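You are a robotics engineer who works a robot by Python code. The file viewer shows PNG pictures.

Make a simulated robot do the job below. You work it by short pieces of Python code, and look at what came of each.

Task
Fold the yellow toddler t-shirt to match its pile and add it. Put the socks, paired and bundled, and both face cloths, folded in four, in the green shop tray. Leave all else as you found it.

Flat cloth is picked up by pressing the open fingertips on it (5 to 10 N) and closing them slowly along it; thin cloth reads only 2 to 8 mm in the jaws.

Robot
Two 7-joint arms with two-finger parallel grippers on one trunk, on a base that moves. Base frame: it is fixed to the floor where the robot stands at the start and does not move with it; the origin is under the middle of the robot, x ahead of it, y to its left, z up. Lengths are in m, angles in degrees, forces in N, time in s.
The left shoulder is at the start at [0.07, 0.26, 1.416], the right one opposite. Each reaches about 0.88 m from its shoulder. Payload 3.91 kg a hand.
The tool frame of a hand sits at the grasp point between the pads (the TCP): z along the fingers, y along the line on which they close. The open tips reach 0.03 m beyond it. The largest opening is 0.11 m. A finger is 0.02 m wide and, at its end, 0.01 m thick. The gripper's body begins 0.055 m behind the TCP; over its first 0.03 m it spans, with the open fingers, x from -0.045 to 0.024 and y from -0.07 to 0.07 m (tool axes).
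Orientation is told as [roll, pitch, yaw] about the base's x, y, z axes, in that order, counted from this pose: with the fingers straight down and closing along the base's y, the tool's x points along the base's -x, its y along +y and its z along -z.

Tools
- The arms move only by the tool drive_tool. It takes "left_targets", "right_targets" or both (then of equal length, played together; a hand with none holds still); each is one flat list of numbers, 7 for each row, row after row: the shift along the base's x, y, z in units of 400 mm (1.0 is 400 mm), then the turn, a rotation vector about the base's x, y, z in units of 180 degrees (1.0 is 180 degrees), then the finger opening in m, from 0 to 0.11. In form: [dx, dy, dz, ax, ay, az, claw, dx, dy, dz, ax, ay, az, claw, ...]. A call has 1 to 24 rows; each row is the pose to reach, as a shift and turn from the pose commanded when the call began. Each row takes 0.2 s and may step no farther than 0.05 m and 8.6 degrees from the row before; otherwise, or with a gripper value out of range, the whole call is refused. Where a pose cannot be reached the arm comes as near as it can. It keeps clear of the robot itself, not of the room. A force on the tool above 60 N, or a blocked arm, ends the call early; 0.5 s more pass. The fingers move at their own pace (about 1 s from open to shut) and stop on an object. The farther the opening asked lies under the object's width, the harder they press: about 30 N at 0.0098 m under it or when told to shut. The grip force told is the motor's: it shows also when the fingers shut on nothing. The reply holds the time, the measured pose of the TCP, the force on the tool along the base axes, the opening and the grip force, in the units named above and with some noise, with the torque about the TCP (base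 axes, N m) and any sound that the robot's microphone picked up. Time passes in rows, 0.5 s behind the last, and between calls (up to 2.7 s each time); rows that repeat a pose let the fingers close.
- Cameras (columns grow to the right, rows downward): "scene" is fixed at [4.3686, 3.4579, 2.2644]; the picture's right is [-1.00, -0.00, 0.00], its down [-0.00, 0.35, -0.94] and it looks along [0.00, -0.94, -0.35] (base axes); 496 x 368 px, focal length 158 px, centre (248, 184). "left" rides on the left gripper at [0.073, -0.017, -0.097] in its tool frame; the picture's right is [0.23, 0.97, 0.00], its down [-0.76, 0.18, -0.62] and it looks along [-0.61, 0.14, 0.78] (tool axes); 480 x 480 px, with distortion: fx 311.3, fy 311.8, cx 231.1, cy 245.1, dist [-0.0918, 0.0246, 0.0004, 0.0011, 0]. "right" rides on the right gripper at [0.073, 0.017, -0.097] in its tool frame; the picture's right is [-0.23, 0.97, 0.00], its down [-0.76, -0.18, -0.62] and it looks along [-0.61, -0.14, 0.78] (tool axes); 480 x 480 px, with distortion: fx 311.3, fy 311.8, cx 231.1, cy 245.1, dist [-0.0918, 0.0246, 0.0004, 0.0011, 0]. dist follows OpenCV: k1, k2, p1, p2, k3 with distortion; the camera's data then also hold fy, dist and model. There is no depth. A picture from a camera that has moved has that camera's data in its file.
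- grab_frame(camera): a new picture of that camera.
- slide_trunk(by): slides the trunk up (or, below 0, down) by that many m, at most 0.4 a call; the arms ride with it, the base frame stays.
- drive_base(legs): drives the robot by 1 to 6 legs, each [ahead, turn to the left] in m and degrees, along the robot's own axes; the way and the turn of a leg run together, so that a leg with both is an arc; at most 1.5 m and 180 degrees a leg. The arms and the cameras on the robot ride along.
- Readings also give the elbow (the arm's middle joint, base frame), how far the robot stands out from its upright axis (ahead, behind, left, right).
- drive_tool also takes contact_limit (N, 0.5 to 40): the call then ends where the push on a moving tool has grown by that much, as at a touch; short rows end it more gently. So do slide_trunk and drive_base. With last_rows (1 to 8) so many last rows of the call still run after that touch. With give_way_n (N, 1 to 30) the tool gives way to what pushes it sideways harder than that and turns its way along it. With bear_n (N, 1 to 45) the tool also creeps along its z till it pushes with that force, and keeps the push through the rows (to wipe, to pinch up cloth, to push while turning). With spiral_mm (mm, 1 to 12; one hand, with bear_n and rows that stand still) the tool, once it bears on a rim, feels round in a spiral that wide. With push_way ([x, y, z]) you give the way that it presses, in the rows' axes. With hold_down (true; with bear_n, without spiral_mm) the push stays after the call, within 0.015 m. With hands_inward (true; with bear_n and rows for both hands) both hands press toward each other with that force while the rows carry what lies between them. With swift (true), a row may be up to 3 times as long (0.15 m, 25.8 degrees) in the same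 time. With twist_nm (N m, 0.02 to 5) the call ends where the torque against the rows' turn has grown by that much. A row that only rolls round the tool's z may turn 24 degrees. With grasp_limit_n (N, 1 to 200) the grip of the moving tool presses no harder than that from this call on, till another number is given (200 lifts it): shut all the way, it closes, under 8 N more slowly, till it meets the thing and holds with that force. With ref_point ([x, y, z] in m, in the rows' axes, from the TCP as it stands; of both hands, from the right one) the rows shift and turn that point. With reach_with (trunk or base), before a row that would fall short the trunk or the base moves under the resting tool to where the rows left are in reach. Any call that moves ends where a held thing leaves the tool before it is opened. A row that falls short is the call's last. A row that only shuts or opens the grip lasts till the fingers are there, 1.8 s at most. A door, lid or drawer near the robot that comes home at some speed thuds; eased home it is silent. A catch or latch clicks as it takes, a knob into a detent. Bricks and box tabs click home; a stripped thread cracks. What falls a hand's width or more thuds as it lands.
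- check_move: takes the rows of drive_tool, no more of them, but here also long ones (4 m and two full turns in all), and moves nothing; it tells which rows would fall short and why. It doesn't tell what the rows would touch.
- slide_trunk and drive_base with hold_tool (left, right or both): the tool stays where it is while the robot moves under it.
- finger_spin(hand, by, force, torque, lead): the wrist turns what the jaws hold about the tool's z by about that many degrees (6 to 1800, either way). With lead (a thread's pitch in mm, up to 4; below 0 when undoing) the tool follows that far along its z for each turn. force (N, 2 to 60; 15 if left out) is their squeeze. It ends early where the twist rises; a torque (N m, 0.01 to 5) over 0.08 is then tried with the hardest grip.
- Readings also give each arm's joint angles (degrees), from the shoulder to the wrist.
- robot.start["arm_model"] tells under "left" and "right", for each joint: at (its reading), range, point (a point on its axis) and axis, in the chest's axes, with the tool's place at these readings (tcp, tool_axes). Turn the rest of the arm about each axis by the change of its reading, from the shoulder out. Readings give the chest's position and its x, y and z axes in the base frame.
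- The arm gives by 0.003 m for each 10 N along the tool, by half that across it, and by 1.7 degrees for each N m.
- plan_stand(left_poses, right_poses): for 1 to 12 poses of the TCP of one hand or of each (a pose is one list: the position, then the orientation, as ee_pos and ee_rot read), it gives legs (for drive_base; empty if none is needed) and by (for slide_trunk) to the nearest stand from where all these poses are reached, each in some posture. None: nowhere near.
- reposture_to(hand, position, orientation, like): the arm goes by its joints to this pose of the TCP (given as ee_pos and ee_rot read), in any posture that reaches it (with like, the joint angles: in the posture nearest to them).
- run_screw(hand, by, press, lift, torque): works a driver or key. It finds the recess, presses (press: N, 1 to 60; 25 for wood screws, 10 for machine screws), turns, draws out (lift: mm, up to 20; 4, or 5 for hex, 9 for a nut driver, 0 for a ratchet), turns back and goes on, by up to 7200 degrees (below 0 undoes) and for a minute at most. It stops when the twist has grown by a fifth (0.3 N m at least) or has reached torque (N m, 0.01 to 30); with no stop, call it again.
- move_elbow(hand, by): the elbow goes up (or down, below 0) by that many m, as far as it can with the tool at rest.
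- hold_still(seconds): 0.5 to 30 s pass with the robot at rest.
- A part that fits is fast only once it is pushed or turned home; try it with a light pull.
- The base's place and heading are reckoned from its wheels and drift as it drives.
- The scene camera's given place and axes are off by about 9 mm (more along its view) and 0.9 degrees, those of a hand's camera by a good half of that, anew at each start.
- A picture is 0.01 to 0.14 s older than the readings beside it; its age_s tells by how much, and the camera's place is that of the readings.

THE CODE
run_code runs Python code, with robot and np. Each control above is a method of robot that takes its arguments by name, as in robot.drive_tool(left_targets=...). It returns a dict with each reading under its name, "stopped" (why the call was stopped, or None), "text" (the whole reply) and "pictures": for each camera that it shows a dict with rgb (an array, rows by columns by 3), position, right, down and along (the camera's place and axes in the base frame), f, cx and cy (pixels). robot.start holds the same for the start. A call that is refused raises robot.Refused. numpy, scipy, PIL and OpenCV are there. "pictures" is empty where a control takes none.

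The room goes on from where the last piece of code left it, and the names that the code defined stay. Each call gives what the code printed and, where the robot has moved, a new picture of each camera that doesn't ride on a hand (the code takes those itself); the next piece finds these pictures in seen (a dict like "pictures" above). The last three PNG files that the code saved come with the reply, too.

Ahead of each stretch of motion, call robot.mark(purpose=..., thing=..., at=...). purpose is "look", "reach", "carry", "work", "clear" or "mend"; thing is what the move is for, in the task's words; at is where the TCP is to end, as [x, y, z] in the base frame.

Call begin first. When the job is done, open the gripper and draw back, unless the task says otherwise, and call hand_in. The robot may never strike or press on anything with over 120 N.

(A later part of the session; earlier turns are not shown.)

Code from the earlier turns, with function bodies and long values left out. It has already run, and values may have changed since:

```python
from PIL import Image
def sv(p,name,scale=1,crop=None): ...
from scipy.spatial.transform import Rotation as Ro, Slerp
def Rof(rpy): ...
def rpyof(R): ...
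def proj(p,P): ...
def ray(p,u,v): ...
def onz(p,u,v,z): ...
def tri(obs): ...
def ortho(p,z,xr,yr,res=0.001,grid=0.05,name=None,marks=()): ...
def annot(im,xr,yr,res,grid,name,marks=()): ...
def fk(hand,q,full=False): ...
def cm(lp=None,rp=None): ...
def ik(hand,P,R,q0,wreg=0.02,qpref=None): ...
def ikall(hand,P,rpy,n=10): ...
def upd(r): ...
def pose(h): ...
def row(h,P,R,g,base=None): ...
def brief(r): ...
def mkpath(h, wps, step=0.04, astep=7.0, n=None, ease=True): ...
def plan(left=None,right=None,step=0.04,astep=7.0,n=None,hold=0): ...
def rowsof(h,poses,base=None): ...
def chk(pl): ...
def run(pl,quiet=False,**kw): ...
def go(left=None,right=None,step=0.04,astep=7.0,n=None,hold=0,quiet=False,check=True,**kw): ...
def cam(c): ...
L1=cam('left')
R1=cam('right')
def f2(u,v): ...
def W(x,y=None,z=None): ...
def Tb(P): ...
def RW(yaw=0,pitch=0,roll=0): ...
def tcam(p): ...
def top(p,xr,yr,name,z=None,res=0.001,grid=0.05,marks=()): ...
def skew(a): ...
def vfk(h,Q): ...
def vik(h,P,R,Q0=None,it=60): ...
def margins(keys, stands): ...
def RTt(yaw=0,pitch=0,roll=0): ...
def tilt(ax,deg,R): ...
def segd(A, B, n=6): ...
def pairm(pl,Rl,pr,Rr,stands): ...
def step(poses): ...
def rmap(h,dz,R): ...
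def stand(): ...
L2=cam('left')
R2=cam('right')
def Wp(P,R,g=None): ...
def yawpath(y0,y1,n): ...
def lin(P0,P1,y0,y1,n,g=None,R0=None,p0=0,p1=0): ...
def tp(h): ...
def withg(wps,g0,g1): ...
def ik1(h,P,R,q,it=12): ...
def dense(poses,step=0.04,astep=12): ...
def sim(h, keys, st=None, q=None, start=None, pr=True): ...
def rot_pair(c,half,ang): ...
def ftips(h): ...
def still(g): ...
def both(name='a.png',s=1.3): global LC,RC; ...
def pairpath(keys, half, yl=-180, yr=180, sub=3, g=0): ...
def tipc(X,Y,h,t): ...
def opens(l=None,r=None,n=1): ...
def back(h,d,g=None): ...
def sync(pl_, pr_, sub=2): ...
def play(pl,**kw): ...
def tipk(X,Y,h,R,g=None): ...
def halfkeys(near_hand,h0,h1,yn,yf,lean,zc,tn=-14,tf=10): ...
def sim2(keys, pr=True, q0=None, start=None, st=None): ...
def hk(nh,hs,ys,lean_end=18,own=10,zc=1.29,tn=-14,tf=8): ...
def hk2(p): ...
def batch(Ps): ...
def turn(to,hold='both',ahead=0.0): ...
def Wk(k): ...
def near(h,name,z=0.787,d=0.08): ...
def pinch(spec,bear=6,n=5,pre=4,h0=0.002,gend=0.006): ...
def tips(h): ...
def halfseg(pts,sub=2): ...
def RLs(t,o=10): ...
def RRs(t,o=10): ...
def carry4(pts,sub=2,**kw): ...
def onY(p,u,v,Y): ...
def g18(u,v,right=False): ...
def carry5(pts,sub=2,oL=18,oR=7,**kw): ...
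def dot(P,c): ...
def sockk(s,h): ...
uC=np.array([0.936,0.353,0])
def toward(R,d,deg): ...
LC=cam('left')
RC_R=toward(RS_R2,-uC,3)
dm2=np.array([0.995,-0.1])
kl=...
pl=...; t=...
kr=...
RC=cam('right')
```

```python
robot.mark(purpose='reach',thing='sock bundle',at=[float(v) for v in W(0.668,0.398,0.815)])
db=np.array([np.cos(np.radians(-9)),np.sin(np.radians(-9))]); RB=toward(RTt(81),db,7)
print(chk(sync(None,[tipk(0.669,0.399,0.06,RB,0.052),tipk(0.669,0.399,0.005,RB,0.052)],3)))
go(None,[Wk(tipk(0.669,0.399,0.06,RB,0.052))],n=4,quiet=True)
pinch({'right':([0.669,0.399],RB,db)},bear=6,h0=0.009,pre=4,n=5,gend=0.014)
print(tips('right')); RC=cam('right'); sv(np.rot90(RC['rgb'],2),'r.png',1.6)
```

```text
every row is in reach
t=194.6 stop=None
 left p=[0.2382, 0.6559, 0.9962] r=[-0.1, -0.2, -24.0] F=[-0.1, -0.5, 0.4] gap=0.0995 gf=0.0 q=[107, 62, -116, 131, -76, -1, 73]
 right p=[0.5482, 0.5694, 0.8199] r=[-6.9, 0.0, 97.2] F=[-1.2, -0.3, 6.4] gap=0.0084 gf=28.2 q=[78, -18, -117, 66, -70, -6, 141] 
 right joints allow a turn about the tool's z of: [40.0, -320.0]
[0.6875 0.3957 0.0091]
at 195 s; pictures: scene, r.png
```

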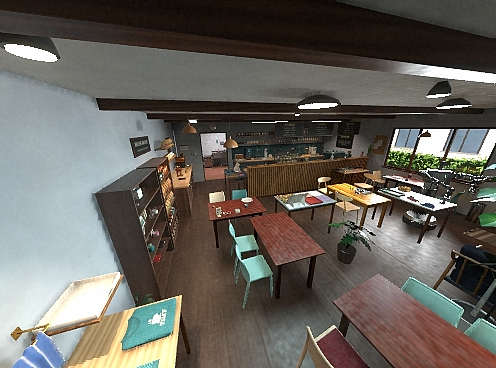

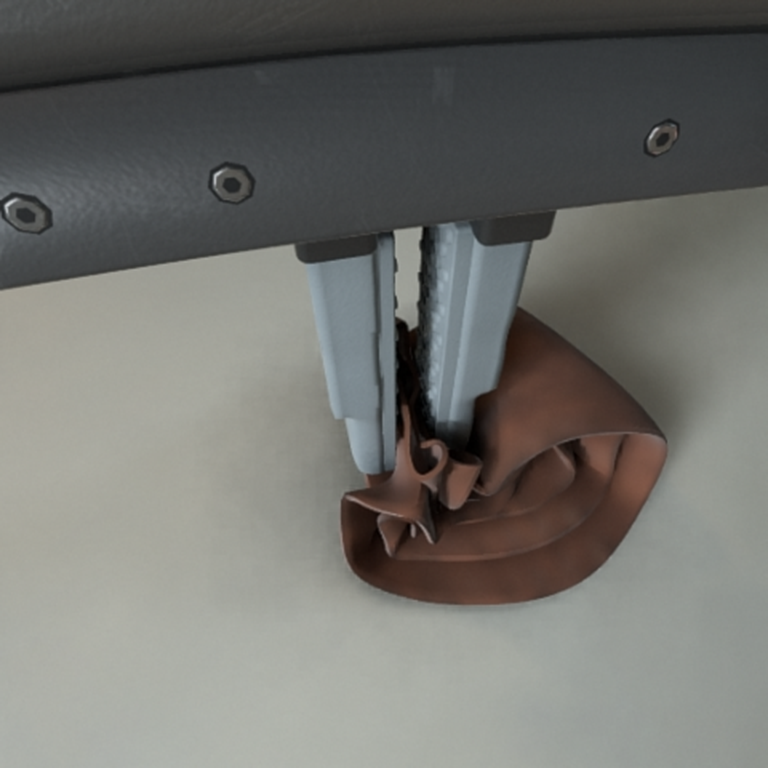

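```python
robot.mark(purpose='carry',thing='sock bundle to the green tray',at=[float(v) for v in W(1.0,-0.44,0.83)])
def rotst(P,R,h_from,h_to):
    # a pose wanted at heading h_to, as it stands at heading h_from
    c=np.r_[stand()[:2],0]; Rz=Ro.from_euler('z',h_from-h_to,degrees=True).as_matrix(); return Rz@(np.array(P)-c)+c,Rz@R
k=tipk(0.98,-0.38,0.19,toward(RTt(90),[1,0],15)); Pn,Rn=rotst(k[0],k[1],stand()[2],-15)
r=go(None,[Wk(tipk(0.71,0.39,0.06,RB)),Wk(tipk(0.77,0.36,0.15,toward(RTt(92),db,7))),Wp(Pn,Rn)],astep=7.5,quiet=True)
RC=cam('right'); sv(np.rot90(RC['rgb'],2),'b.png',1.4)
turn(-15,hold=None)
both(s=1.8); top(RC,(0.85,1.25),(-0.55,-0.05),'r.png',res=0.0006,z=0.828)
```

```text
turn None [  0.406   0.029 -15.8     1.274] [0.879 0.285 0.996] [ 0.97  -0.385  0.998] [ 108.   61. -117.  131.  -75.   -1.   73.] [ 105.   24. -126.   82.  -51.    7.   45.]
at 204 s; pictures: scene, b.png, a.png, r.png
```

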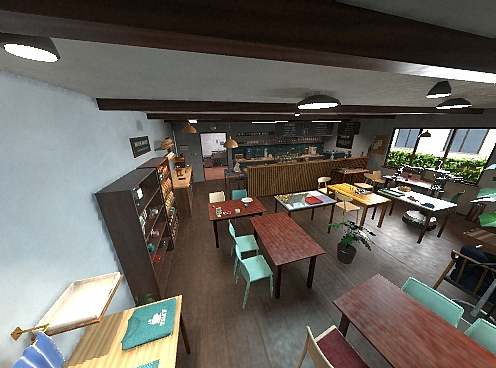

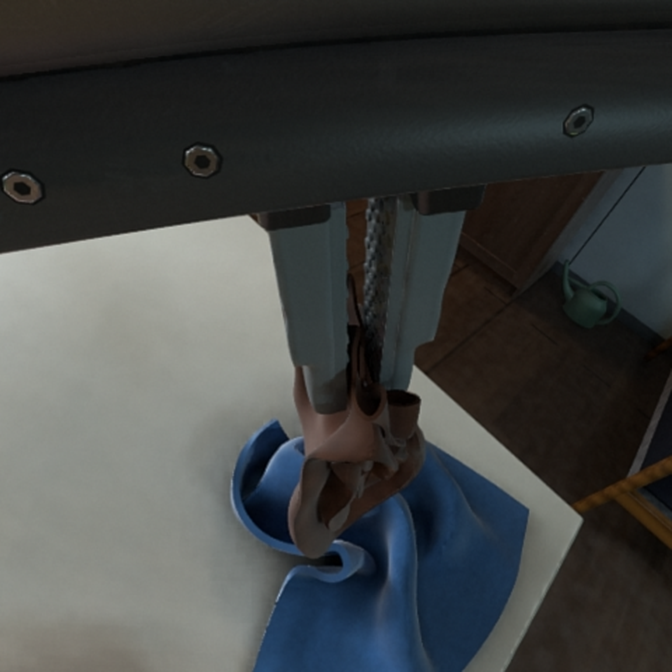

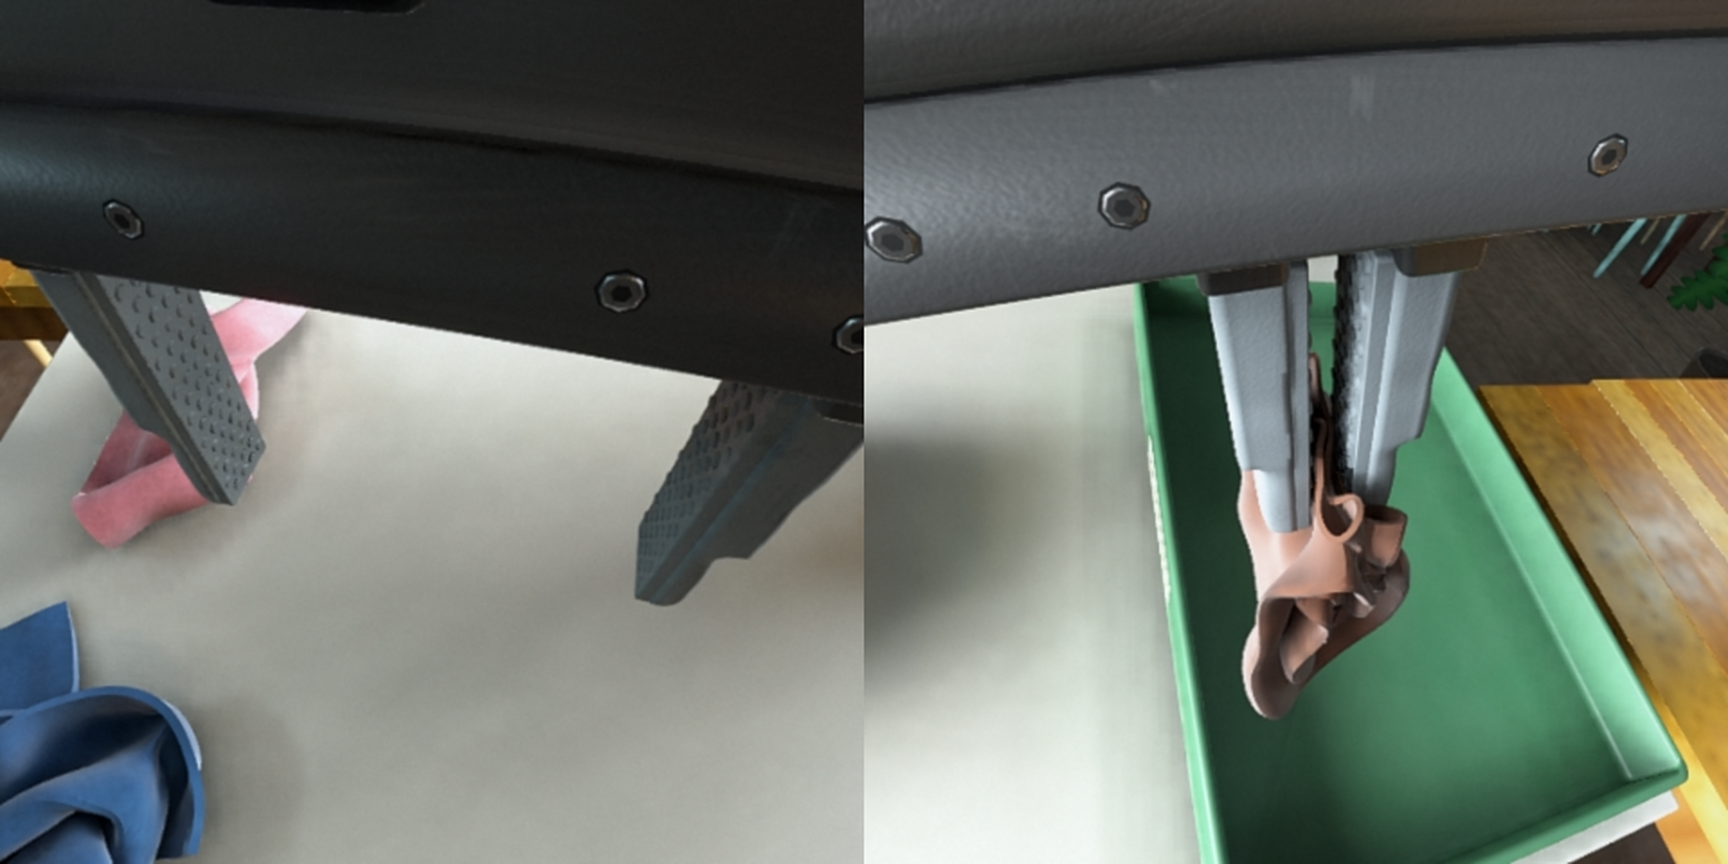

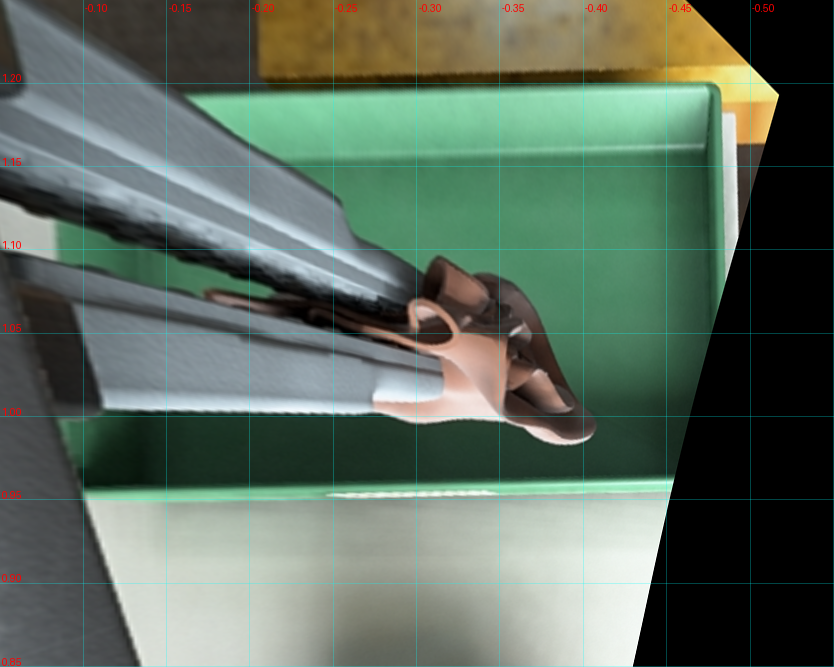

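```python
RTr=lambda t: toward(RTt(88),[1,-0.15],t)
kr=[tipk(1.03,-0.41,0.15,RTr(22)),tipk(1.065,-0.422,0.095,RTr(28)),tipk(1.04,-0.422,0.052,RTr(28)),tipk(1.014,-0.422,0.022,RTr(26))]
play(sync(None,kr,3))
RC=cam('right'); sv(np.rot90(RC['rgb'],2),'r.png',1.8)
```

```text
t=206.4 stop=None
 left p=[0.7668, 0.517, 0.9957] r=[-0.2, -0.2, -84.7] F=[-0.4, -0.5, 0.3] gap=0.0995 gf=0.0 q=[108, 61, -117, 131, -75, -1, 73]
 right p=[1.0781, -0.1278, 0.8303] r=[-25.9, 2.8, 103.5] F=[-0.2, 0.3, 0.6] gap=0.0081 gf=27.4 q=[81, 24, -122, 65, -34, -9, 31] 
 right joints allow a turn about the tool's z of: [340.0, -220.0]
at 207 s; pictures: scene, r.png
```

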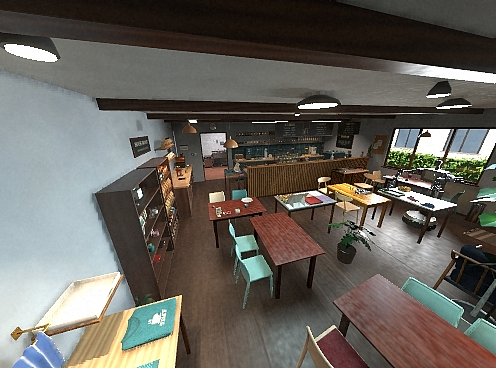

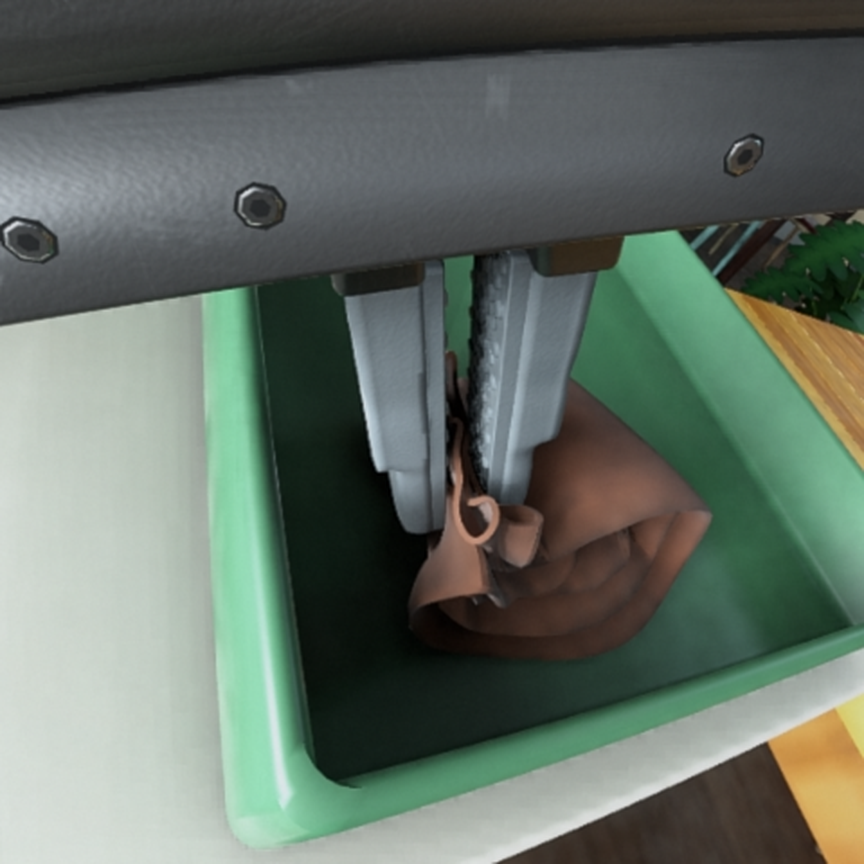

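```python
robot.mark(purpose='clear',thing='sock bundle',at=[float(v) for v in W(0.99,-0.40,0.98)])
opens(r=0.03)
r=go(None,[back('right',0.05,0.032),Wk(tipk(1.0,-0.41,0.13,toward(RTt(80),[1,0],20),0.06)),Wk(tipk(1.0,-0.39,0.17,toward(RTt(75),[1,0],16),0.085))],step=0.035,quiet=True)
RC=cam('right'); sv(np.rot90(RC['rgb'],2),'r.png',1.8); top(RC,(0.9,1.25),(-0.55,-0.2),'b.png',res=0.0005,z=0.80)
```

```text
at 209 s; pictures: scene, r.png, b.png
```

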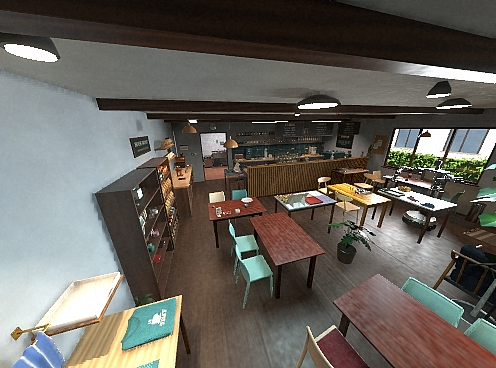

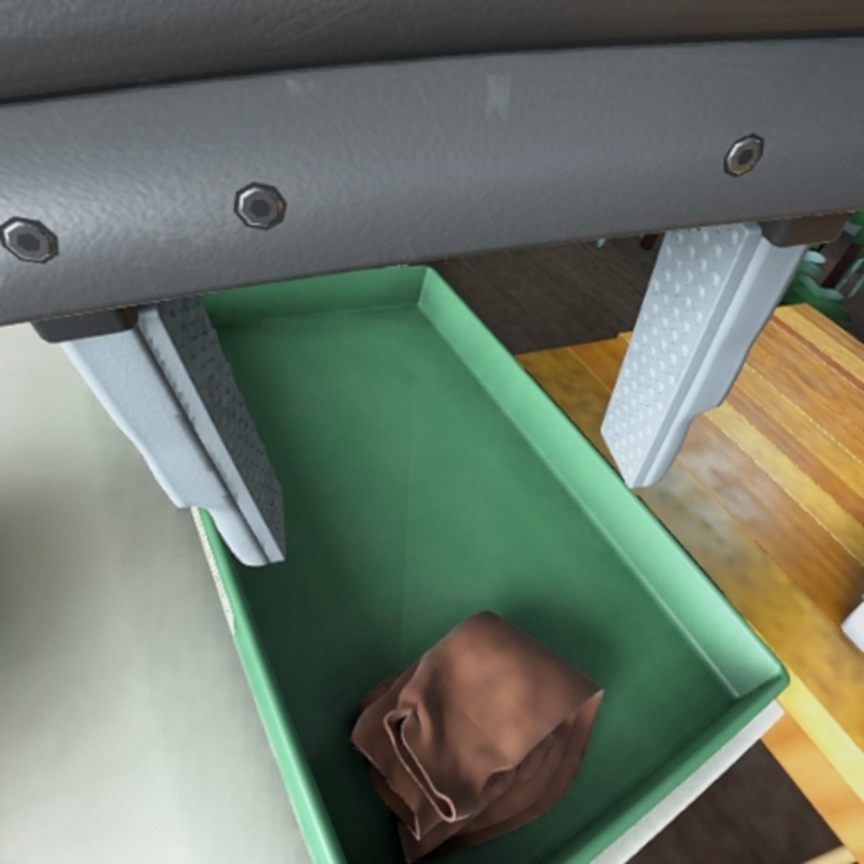

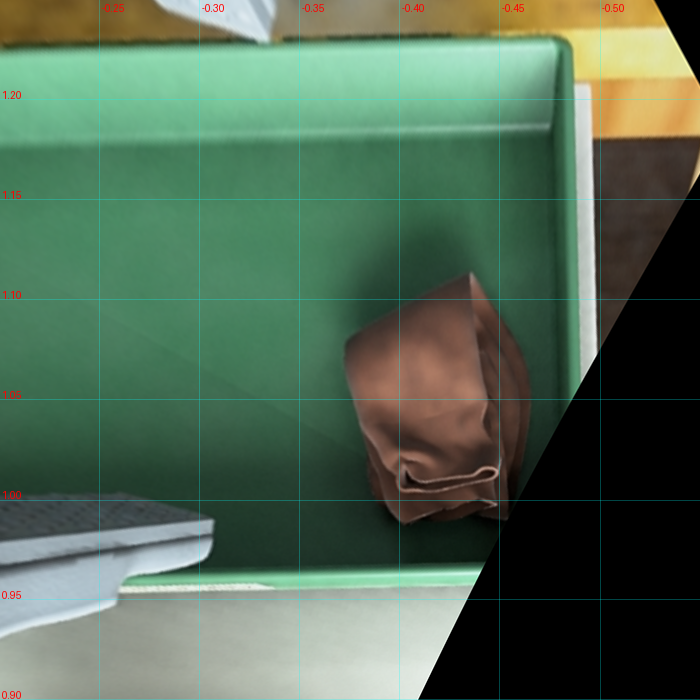

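```python
robot.mark(purpose='reach',thing='pink face cloth',at=[float(v) for v in W(1.02,0.03,0.82)])
turn(4,hold=None)
r=go([Wk(tipk(1.0,0.24,0.17,toward(RTt(-80),[1,0],8),0.11))],[Wk(tipk(1.06,-0.06,0.16,toward(RTt(88),[1,0],12),0.11))],quiet=True)
both(s=1.8); LP1,RP1=LC,RC
top(RC,(0.92,1.22),(-0.08,0.28),'r.png',res=0.0004,z=0.795);top(LC,(0.92,1.22),(-0.08,0.28),'l.png',res=0.0004,z=0.795)
```

```text
turn None [0.407 0.026 4.    1.274] [0.763 0.429 0.996] [ 1.098 -0.168  0.98 ] [ 107.   61. -117.  131.  -75.   -1.   73.] [  97.   25. -114.   74.  -58.    2.   50.]
at 213 s; pictures: scene, a.png, r.png, l.png
```

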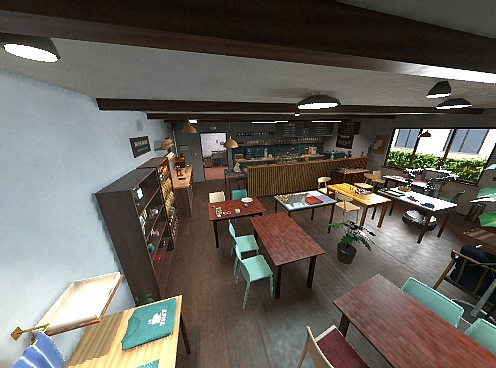

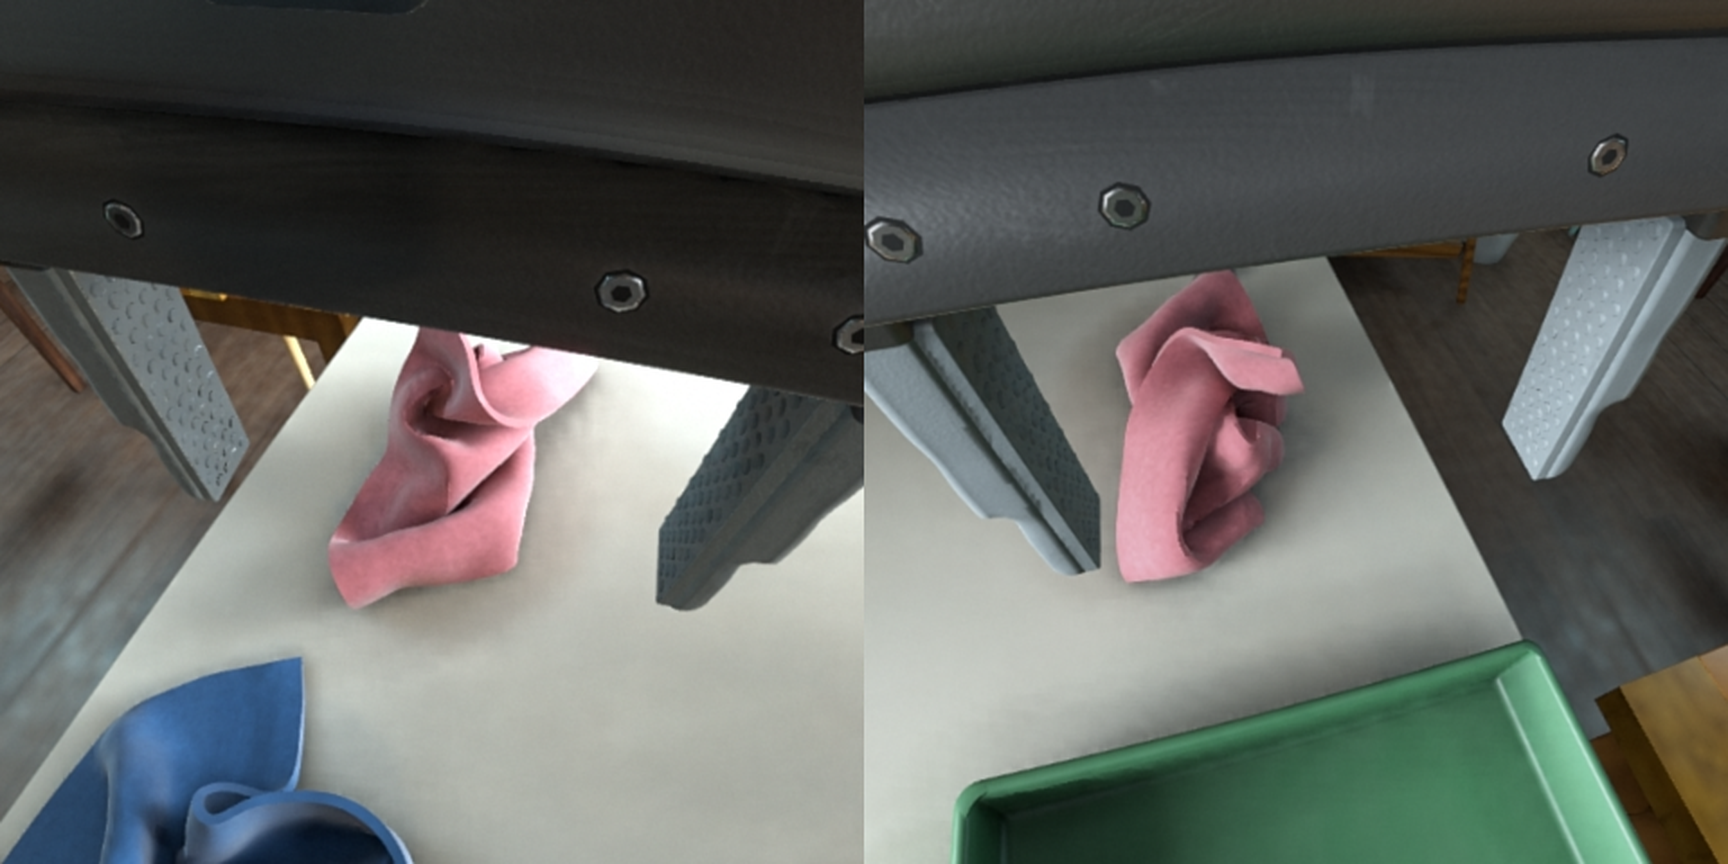

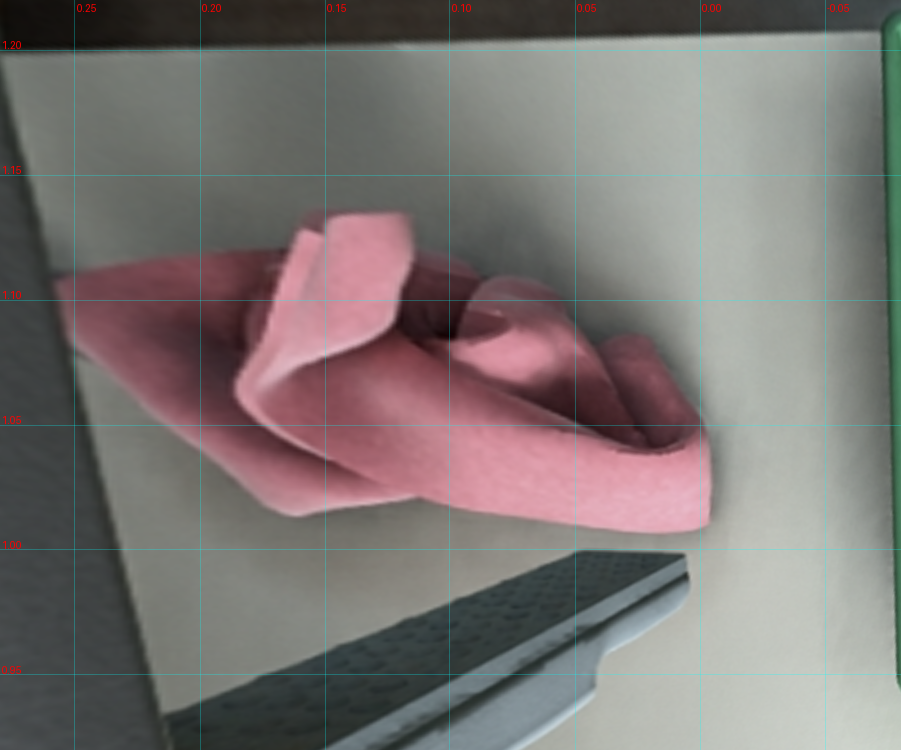

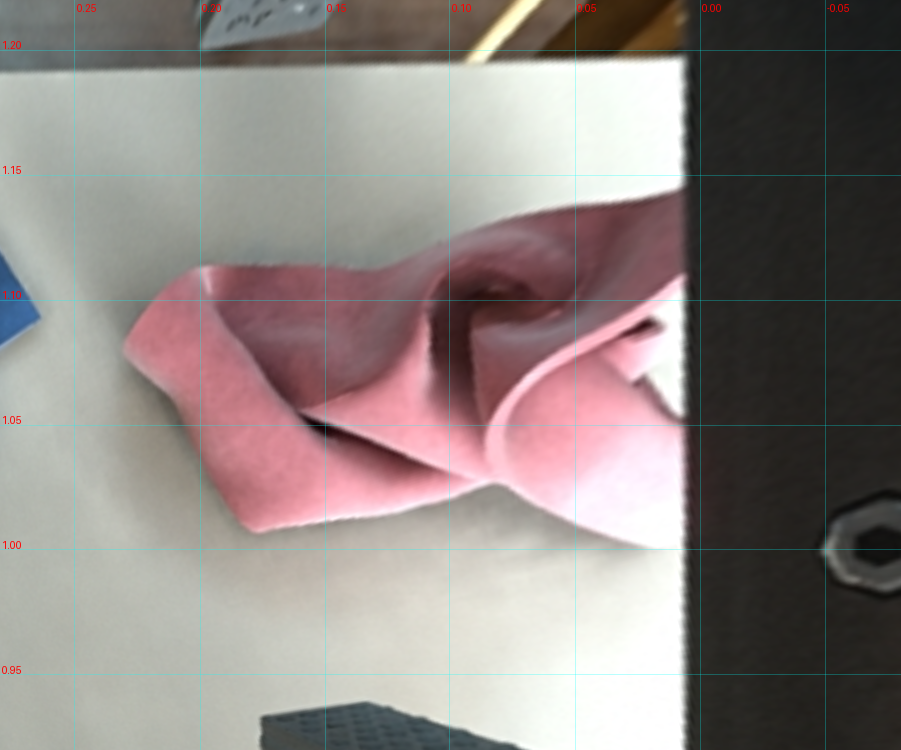

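```python
def crop_around(p,P,rad,size=700,gam=1.0):
    u,v=proj(p,W(P)); d=np.linalg.norm(W(P)-p['position']); r_=int(rad*p['f']/d)
    u=479-u; v=479-v; im=Image.fromarray((255*(np.rot90(p['rgb'],2)/255)**gam).astype(np.uint8)).crop((int(u-r_),int(v-r_),int(u+r_),int(v+r_)))
    return np.array(im.resize((size,size),Image.LANCZOS)),(int(u-r_),int(v-r_),2*r_/size)
ims=[crop_around(p,[1.07,0.10,0.81],0.11,600)[0] for p in(RP1,LP1,L2,R1,R2,L1)]
Image.fromarray(np.vstack([np.hstack(ims[:3]),np.hstack(ims[3:])])).save('a.png')
sv(np.rot90(RP1['rgb'],2),'b.png',7,(125,140,265,335))
```

```text
at 213 s; pictures: a.png, b.png
```

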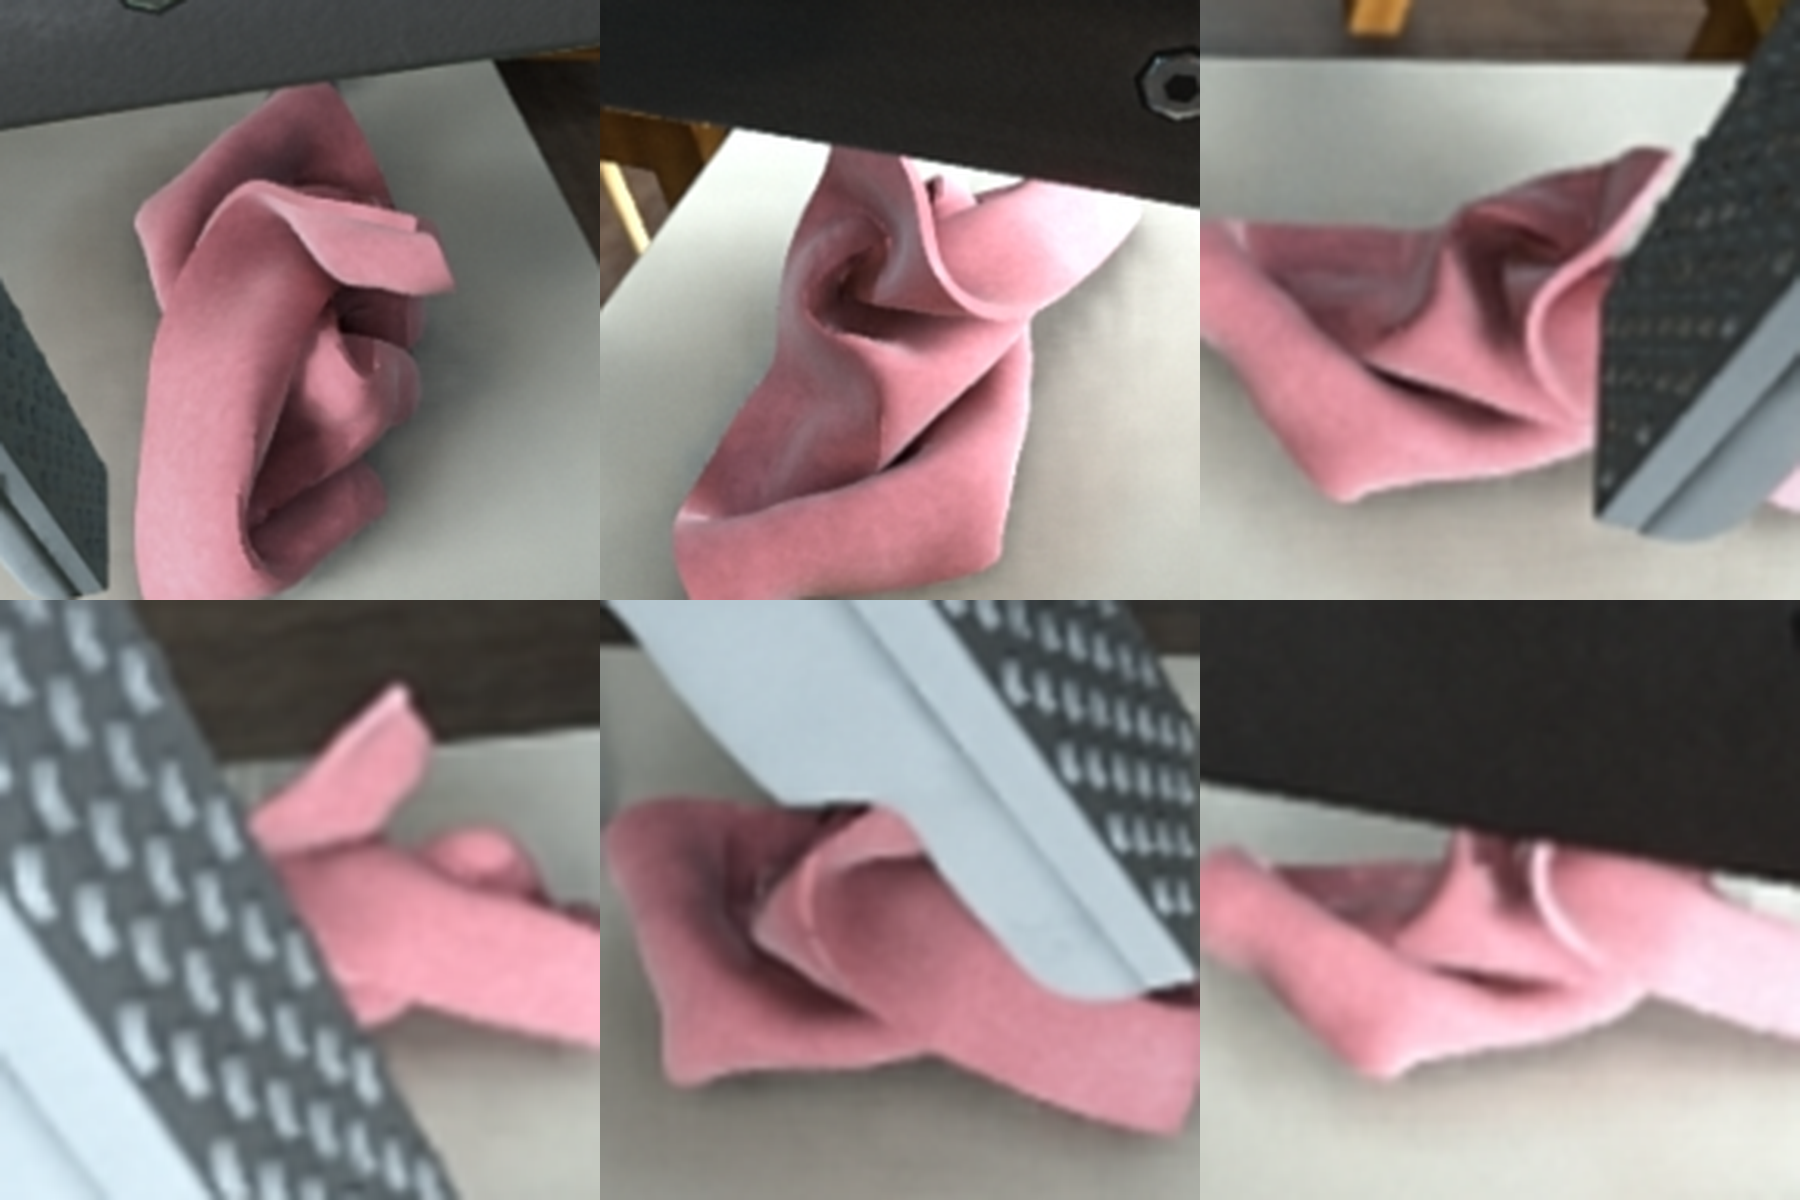

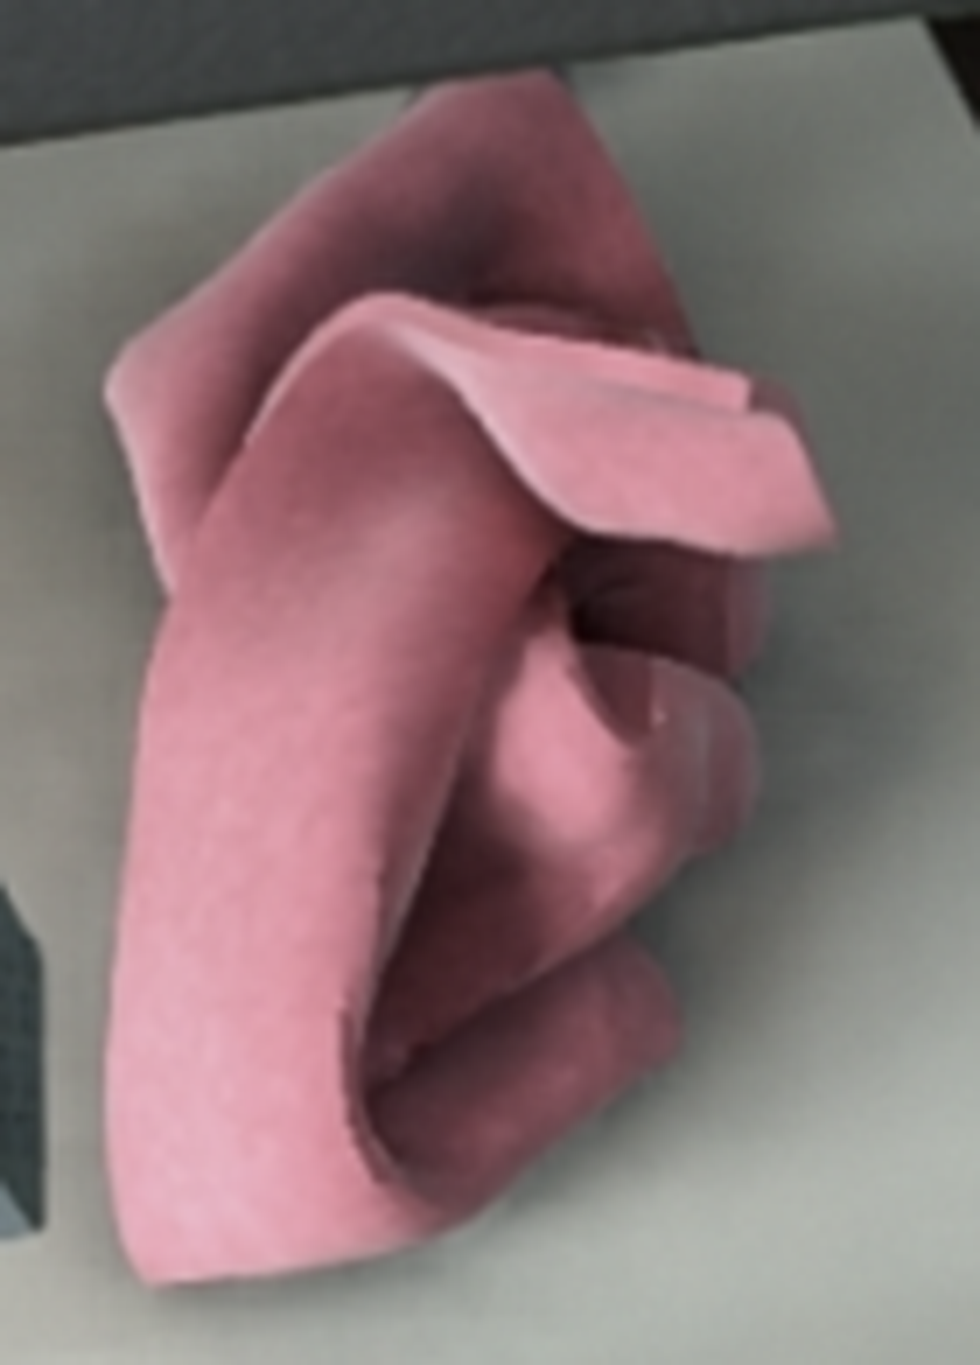

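```python
def fz(u,v,x0,y0,s): return (479-(x0+(u+.5)/s-.5),479-(y0+(v+.5)/s-.5))
def fc(p,u,v,size=600,P=[1.07,0.10,0.81],rad=0.11):
    _,(x0,y0,k)=crop_around(p,P,rad,size); return fz(u,v,x0,y0,1/k)
zr=lambda u,v: fz(u,v,125,140,7)
for nm,obs in{'top':[(RP1,*zr(750,388)),(R1,*fc(R1,400,88))],'top+L2':[(RP1,*zr(750,388)),(R1,*fc(R1,400,88)),(L2,*fc(L2,470,152))],'tip':[(RP1,*zr(833,545)),(R1,*fc(R1,432,140))],'knee':[(RP1,*zr(580,525)),(R1,*fc(R1,380,228))],'arch':[(RP1,*zr(390,300)),(R1,*fc(R1,255,225))]}.items():
    X,e=tri(obs); print(nm,np.round(Tb(X),3),e)
```

```text
top [1.088 0.053 0.883] [array([ 0.8, -7.1]), array([1.9, 1.5])]
top+L2 [1.089 0.057 0.878] [array([ 1.5, -8. ]), array([ 2.7, -0. ]), array([-1.1,  2.7])]
tip [1.107 0.058 0.85 ] [array([ 0.3, -5.5]), array([1.7, 1.1])]
knee [1.076 0.072 0.839] [array([ 0.4, -7.3]), array([2.4, 1.5])]
arch [1.051 0.097 0.86 ] [array([ 0.7, -6.5]), array([2. , 1.6])]
at 213 s; pictures: none, as the robot has not moved
```

```python
q=tcam(RP1)
for nm,uv,z in[('top',(750,388),0.875),('tip',(833,545),0.85),('knee',(580,525),0.84),('arch',(390,300),0.86)]: print(nm,np.round(onz(q,*zr(*uv),z),3))
RG=toward(RTt(180),[1,0],25)
wr=[Wk(tipk(1.06,0.0,0.17,toward(RTt(135),[1,0],19),0.085)),Wk(tipk(1.07,0.068,0.135,RG,0.065))]
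wl=[Wk(tipk(0.88,0.32,0.17,toward(RTt(-80),[1,0],4),0.11))]
r=go(wl,wr,astep=7.8)
RP2=cam('right'); sv(np.rot90(RP2['rgb'],2),'r.png',2)
```

```text
top [1.094 0.071 0.875]
tip [1.109 0.065 0.85 ]
knee [1.078 0.081 0.84 ]
arch [1.053 0.107 0.86 ]
t=216.6 stop=None
 left p=[0.7555, 0.5501, 0.9809] r=[4.0, -0.5, -64.1] F=[0.2, -0.5, 0.0] gap=0.1096 gf=0.0 q=[101, 38, -113, 114, -70, -3, 81]
 right p=[0.9975, 0.3566, 0.9437] r=[0.0, 25.2, -163.8] F=[-0.3, 0.4, 0.4] gap=0.0641 gf=0.0 q=[94, -8, -122, 66, -57, -8, -9] 
 left joints allow a turn about the tool's z of: [250.0, -90.0] | right joints allow a turn about the tool's z of: [360.0, -180.0]
at 217 s; pictures: scene, r.png
```

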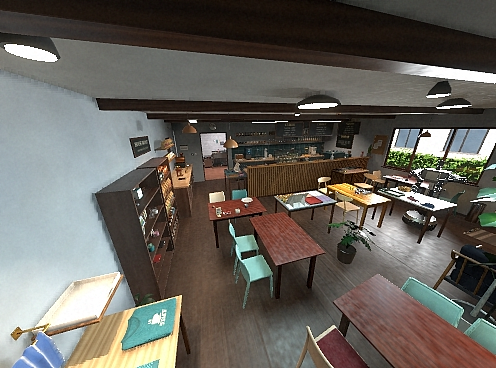

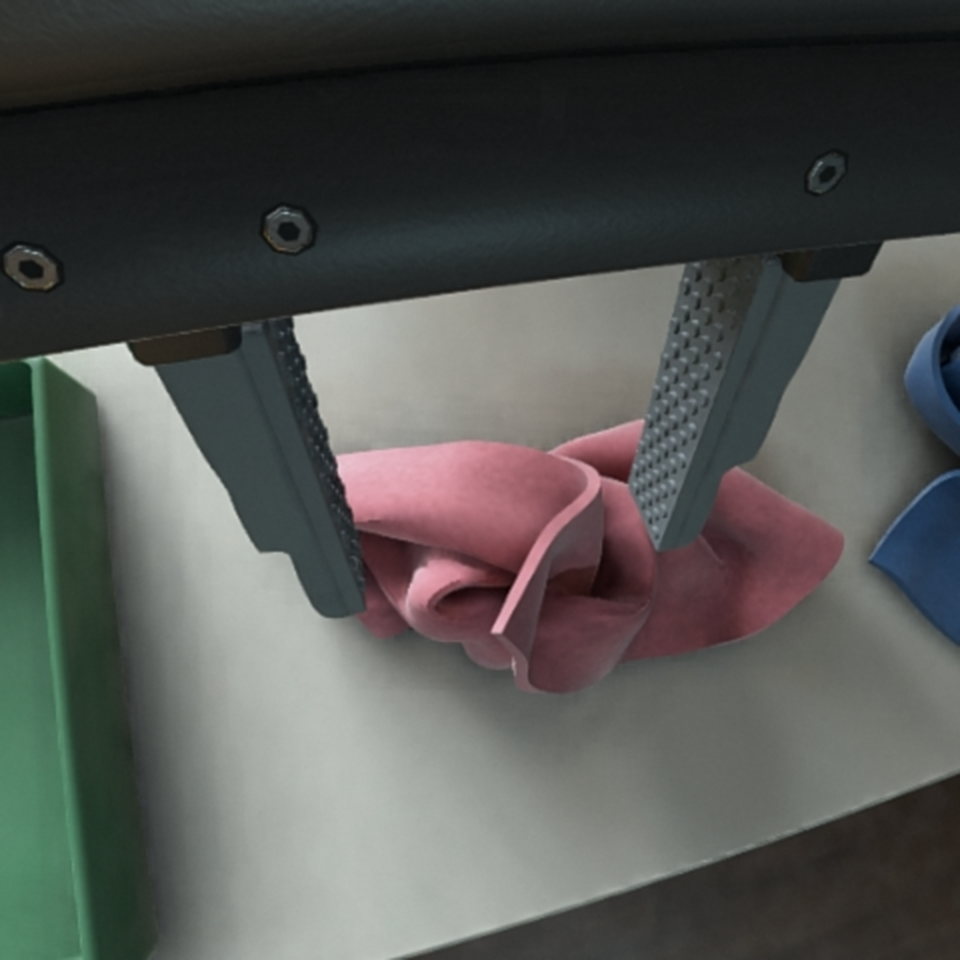

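```python
X,e=tri([(RP1,*zr(750,395)),(RP2,*f2(498,632))]); C=Tb(X); print(np.round(C,3),e)
X2,e=tri([(RP1,*zr(833,545)),(RP2,*f2(520,685))]); print(np.round(Tb(X2),3),e)
X3,e=tri([(RP1,*zr(390,300)),(RP2,*f2(596,480))]); print(np.round(Tb(X3),3),e)
```

```text
[1.091 0.068 0.877] [array([2.7, 0.6]), array([ 0.7, -4.3])]
[1.111 0.075 0.84 ] [array([2.4, 0.4]), array([ 0.6, -3.7])]
[1.05  0.113 0.858] [array([3.9, 1.8]), array([ 1.2, -5.9])]
at 217 s; pictures: none, as the robot has not moved
```

```python
RG2=toward(RTt(160),[1,0],25)
r=go(None,[Wk(tipk(1.078,0.075,0.10,RG2,0.055)),Wk(tipk(1.089,0.078,0.073,RG2,0.05))],step=0.02,quiet=True)
r=opens(r=0.0,n=2); brief(r)
RC=cam('right'); sv(np.rot90(RC['rgb'],2),'r.png',2)
```

```text
t=219.4 stop=None
 left p=[0.7556, 0.5501, 0.9808] r=[4.0, -0.5, -64.1] F=[0.1, -0.3, -0.1] gap=0.1096 gf=0.0 q=[101, 38, -113, 114, -70, -3, 81]
 right p=[1.013, 0.3717, 0.8813] r=[-9.1, 23.5, 174.1] F=[-0.2, 0.2, 0.3] gap=0.0027 gf=30.0 q=[84, -12, -121, 48, -55, -9, 0] 
 right joints allow a turn about the tool's z of: [310.0, -190.0]
at 219 s; pictures: scene, r.png
```

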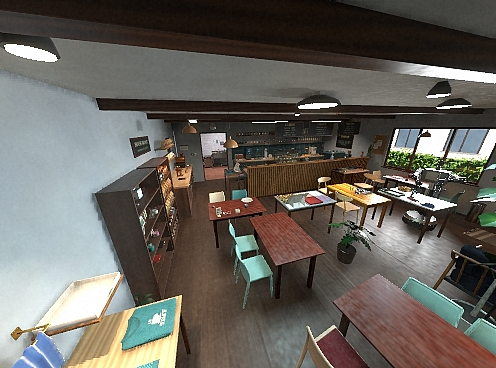

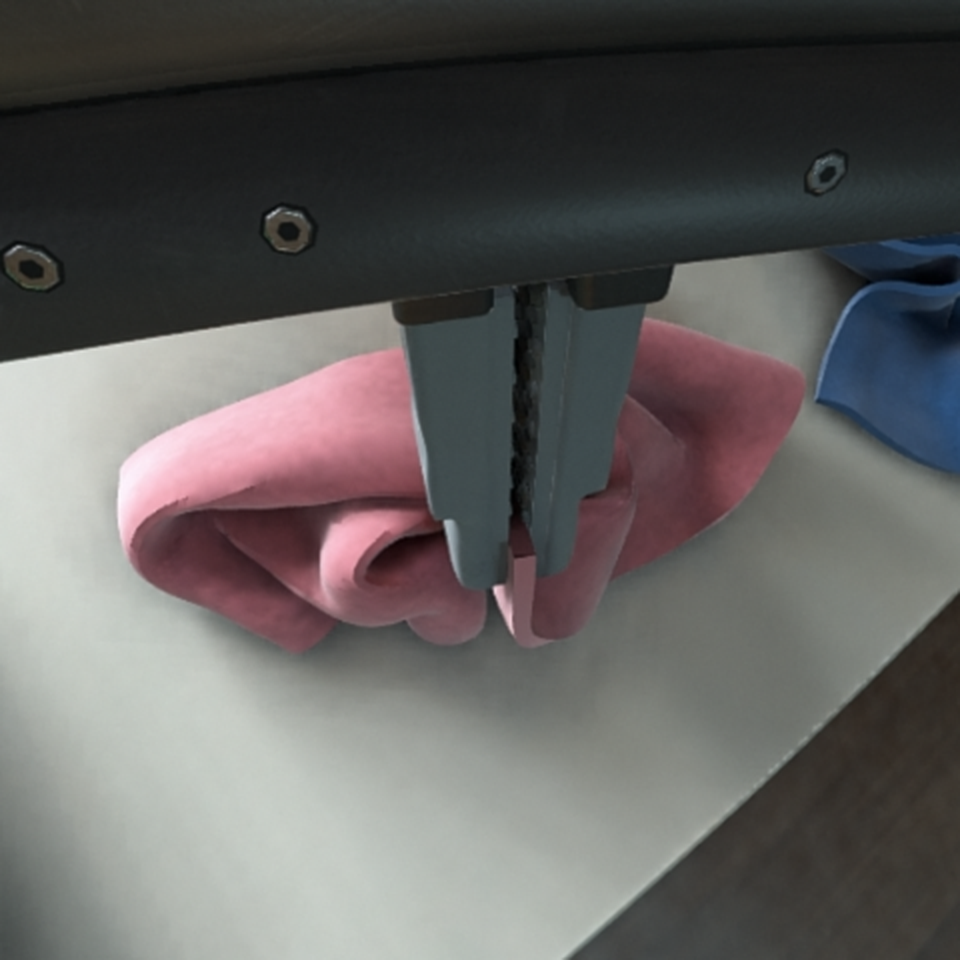

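```python
robot.mark(purpose='work',thing='pink face cloth: shake out',at=[float(v) for v in W(0.93,0.0,1.24)])
RLook=toward(RTt(-85),[0.1,-1],48)
wr=[Wk(tipk(1.07,0.075,0.16,RG2)),Wk(tipk(1.0,0.04,0.25,RG2)),Wk(tipk(0.93,0.0,0.29,toward(RTt(160),[1,0],15)))]
wl=[Wp([0.88,0.34,0.99],RLook,0.11)]
r=go(wl,wr,step=0.035,quiet=True)
r=upd(robot.slide_trunk(by=0.14)); brief(r); print(stand(),tips('right'))
both(s=1.8)
```

```text
t=224.5 stop=None
 left p=[0.7529, 0.5702, 1.1293] r=[0.3, -48.2, -69.1] F=[0.1, 0.1, 0.3] gap=0.1096 gf=0.0 q=[87, 62, -106, 102, -38, 30, 49]
 right p=[0.8871, 0.2545, 1.2392] r=[-5.5, 14.1, 175.3] F=[-0.4, 0.1, -0.2] gap=0.0027 gf=29.8 q=[117, 7, -111, 108, -69, 6, 34] 
 
[0.407 0.026 4.    1.413] [9.307e-01 2.000e-04 4.292e-01]
at 225 s; pictures: scene, a.png
```

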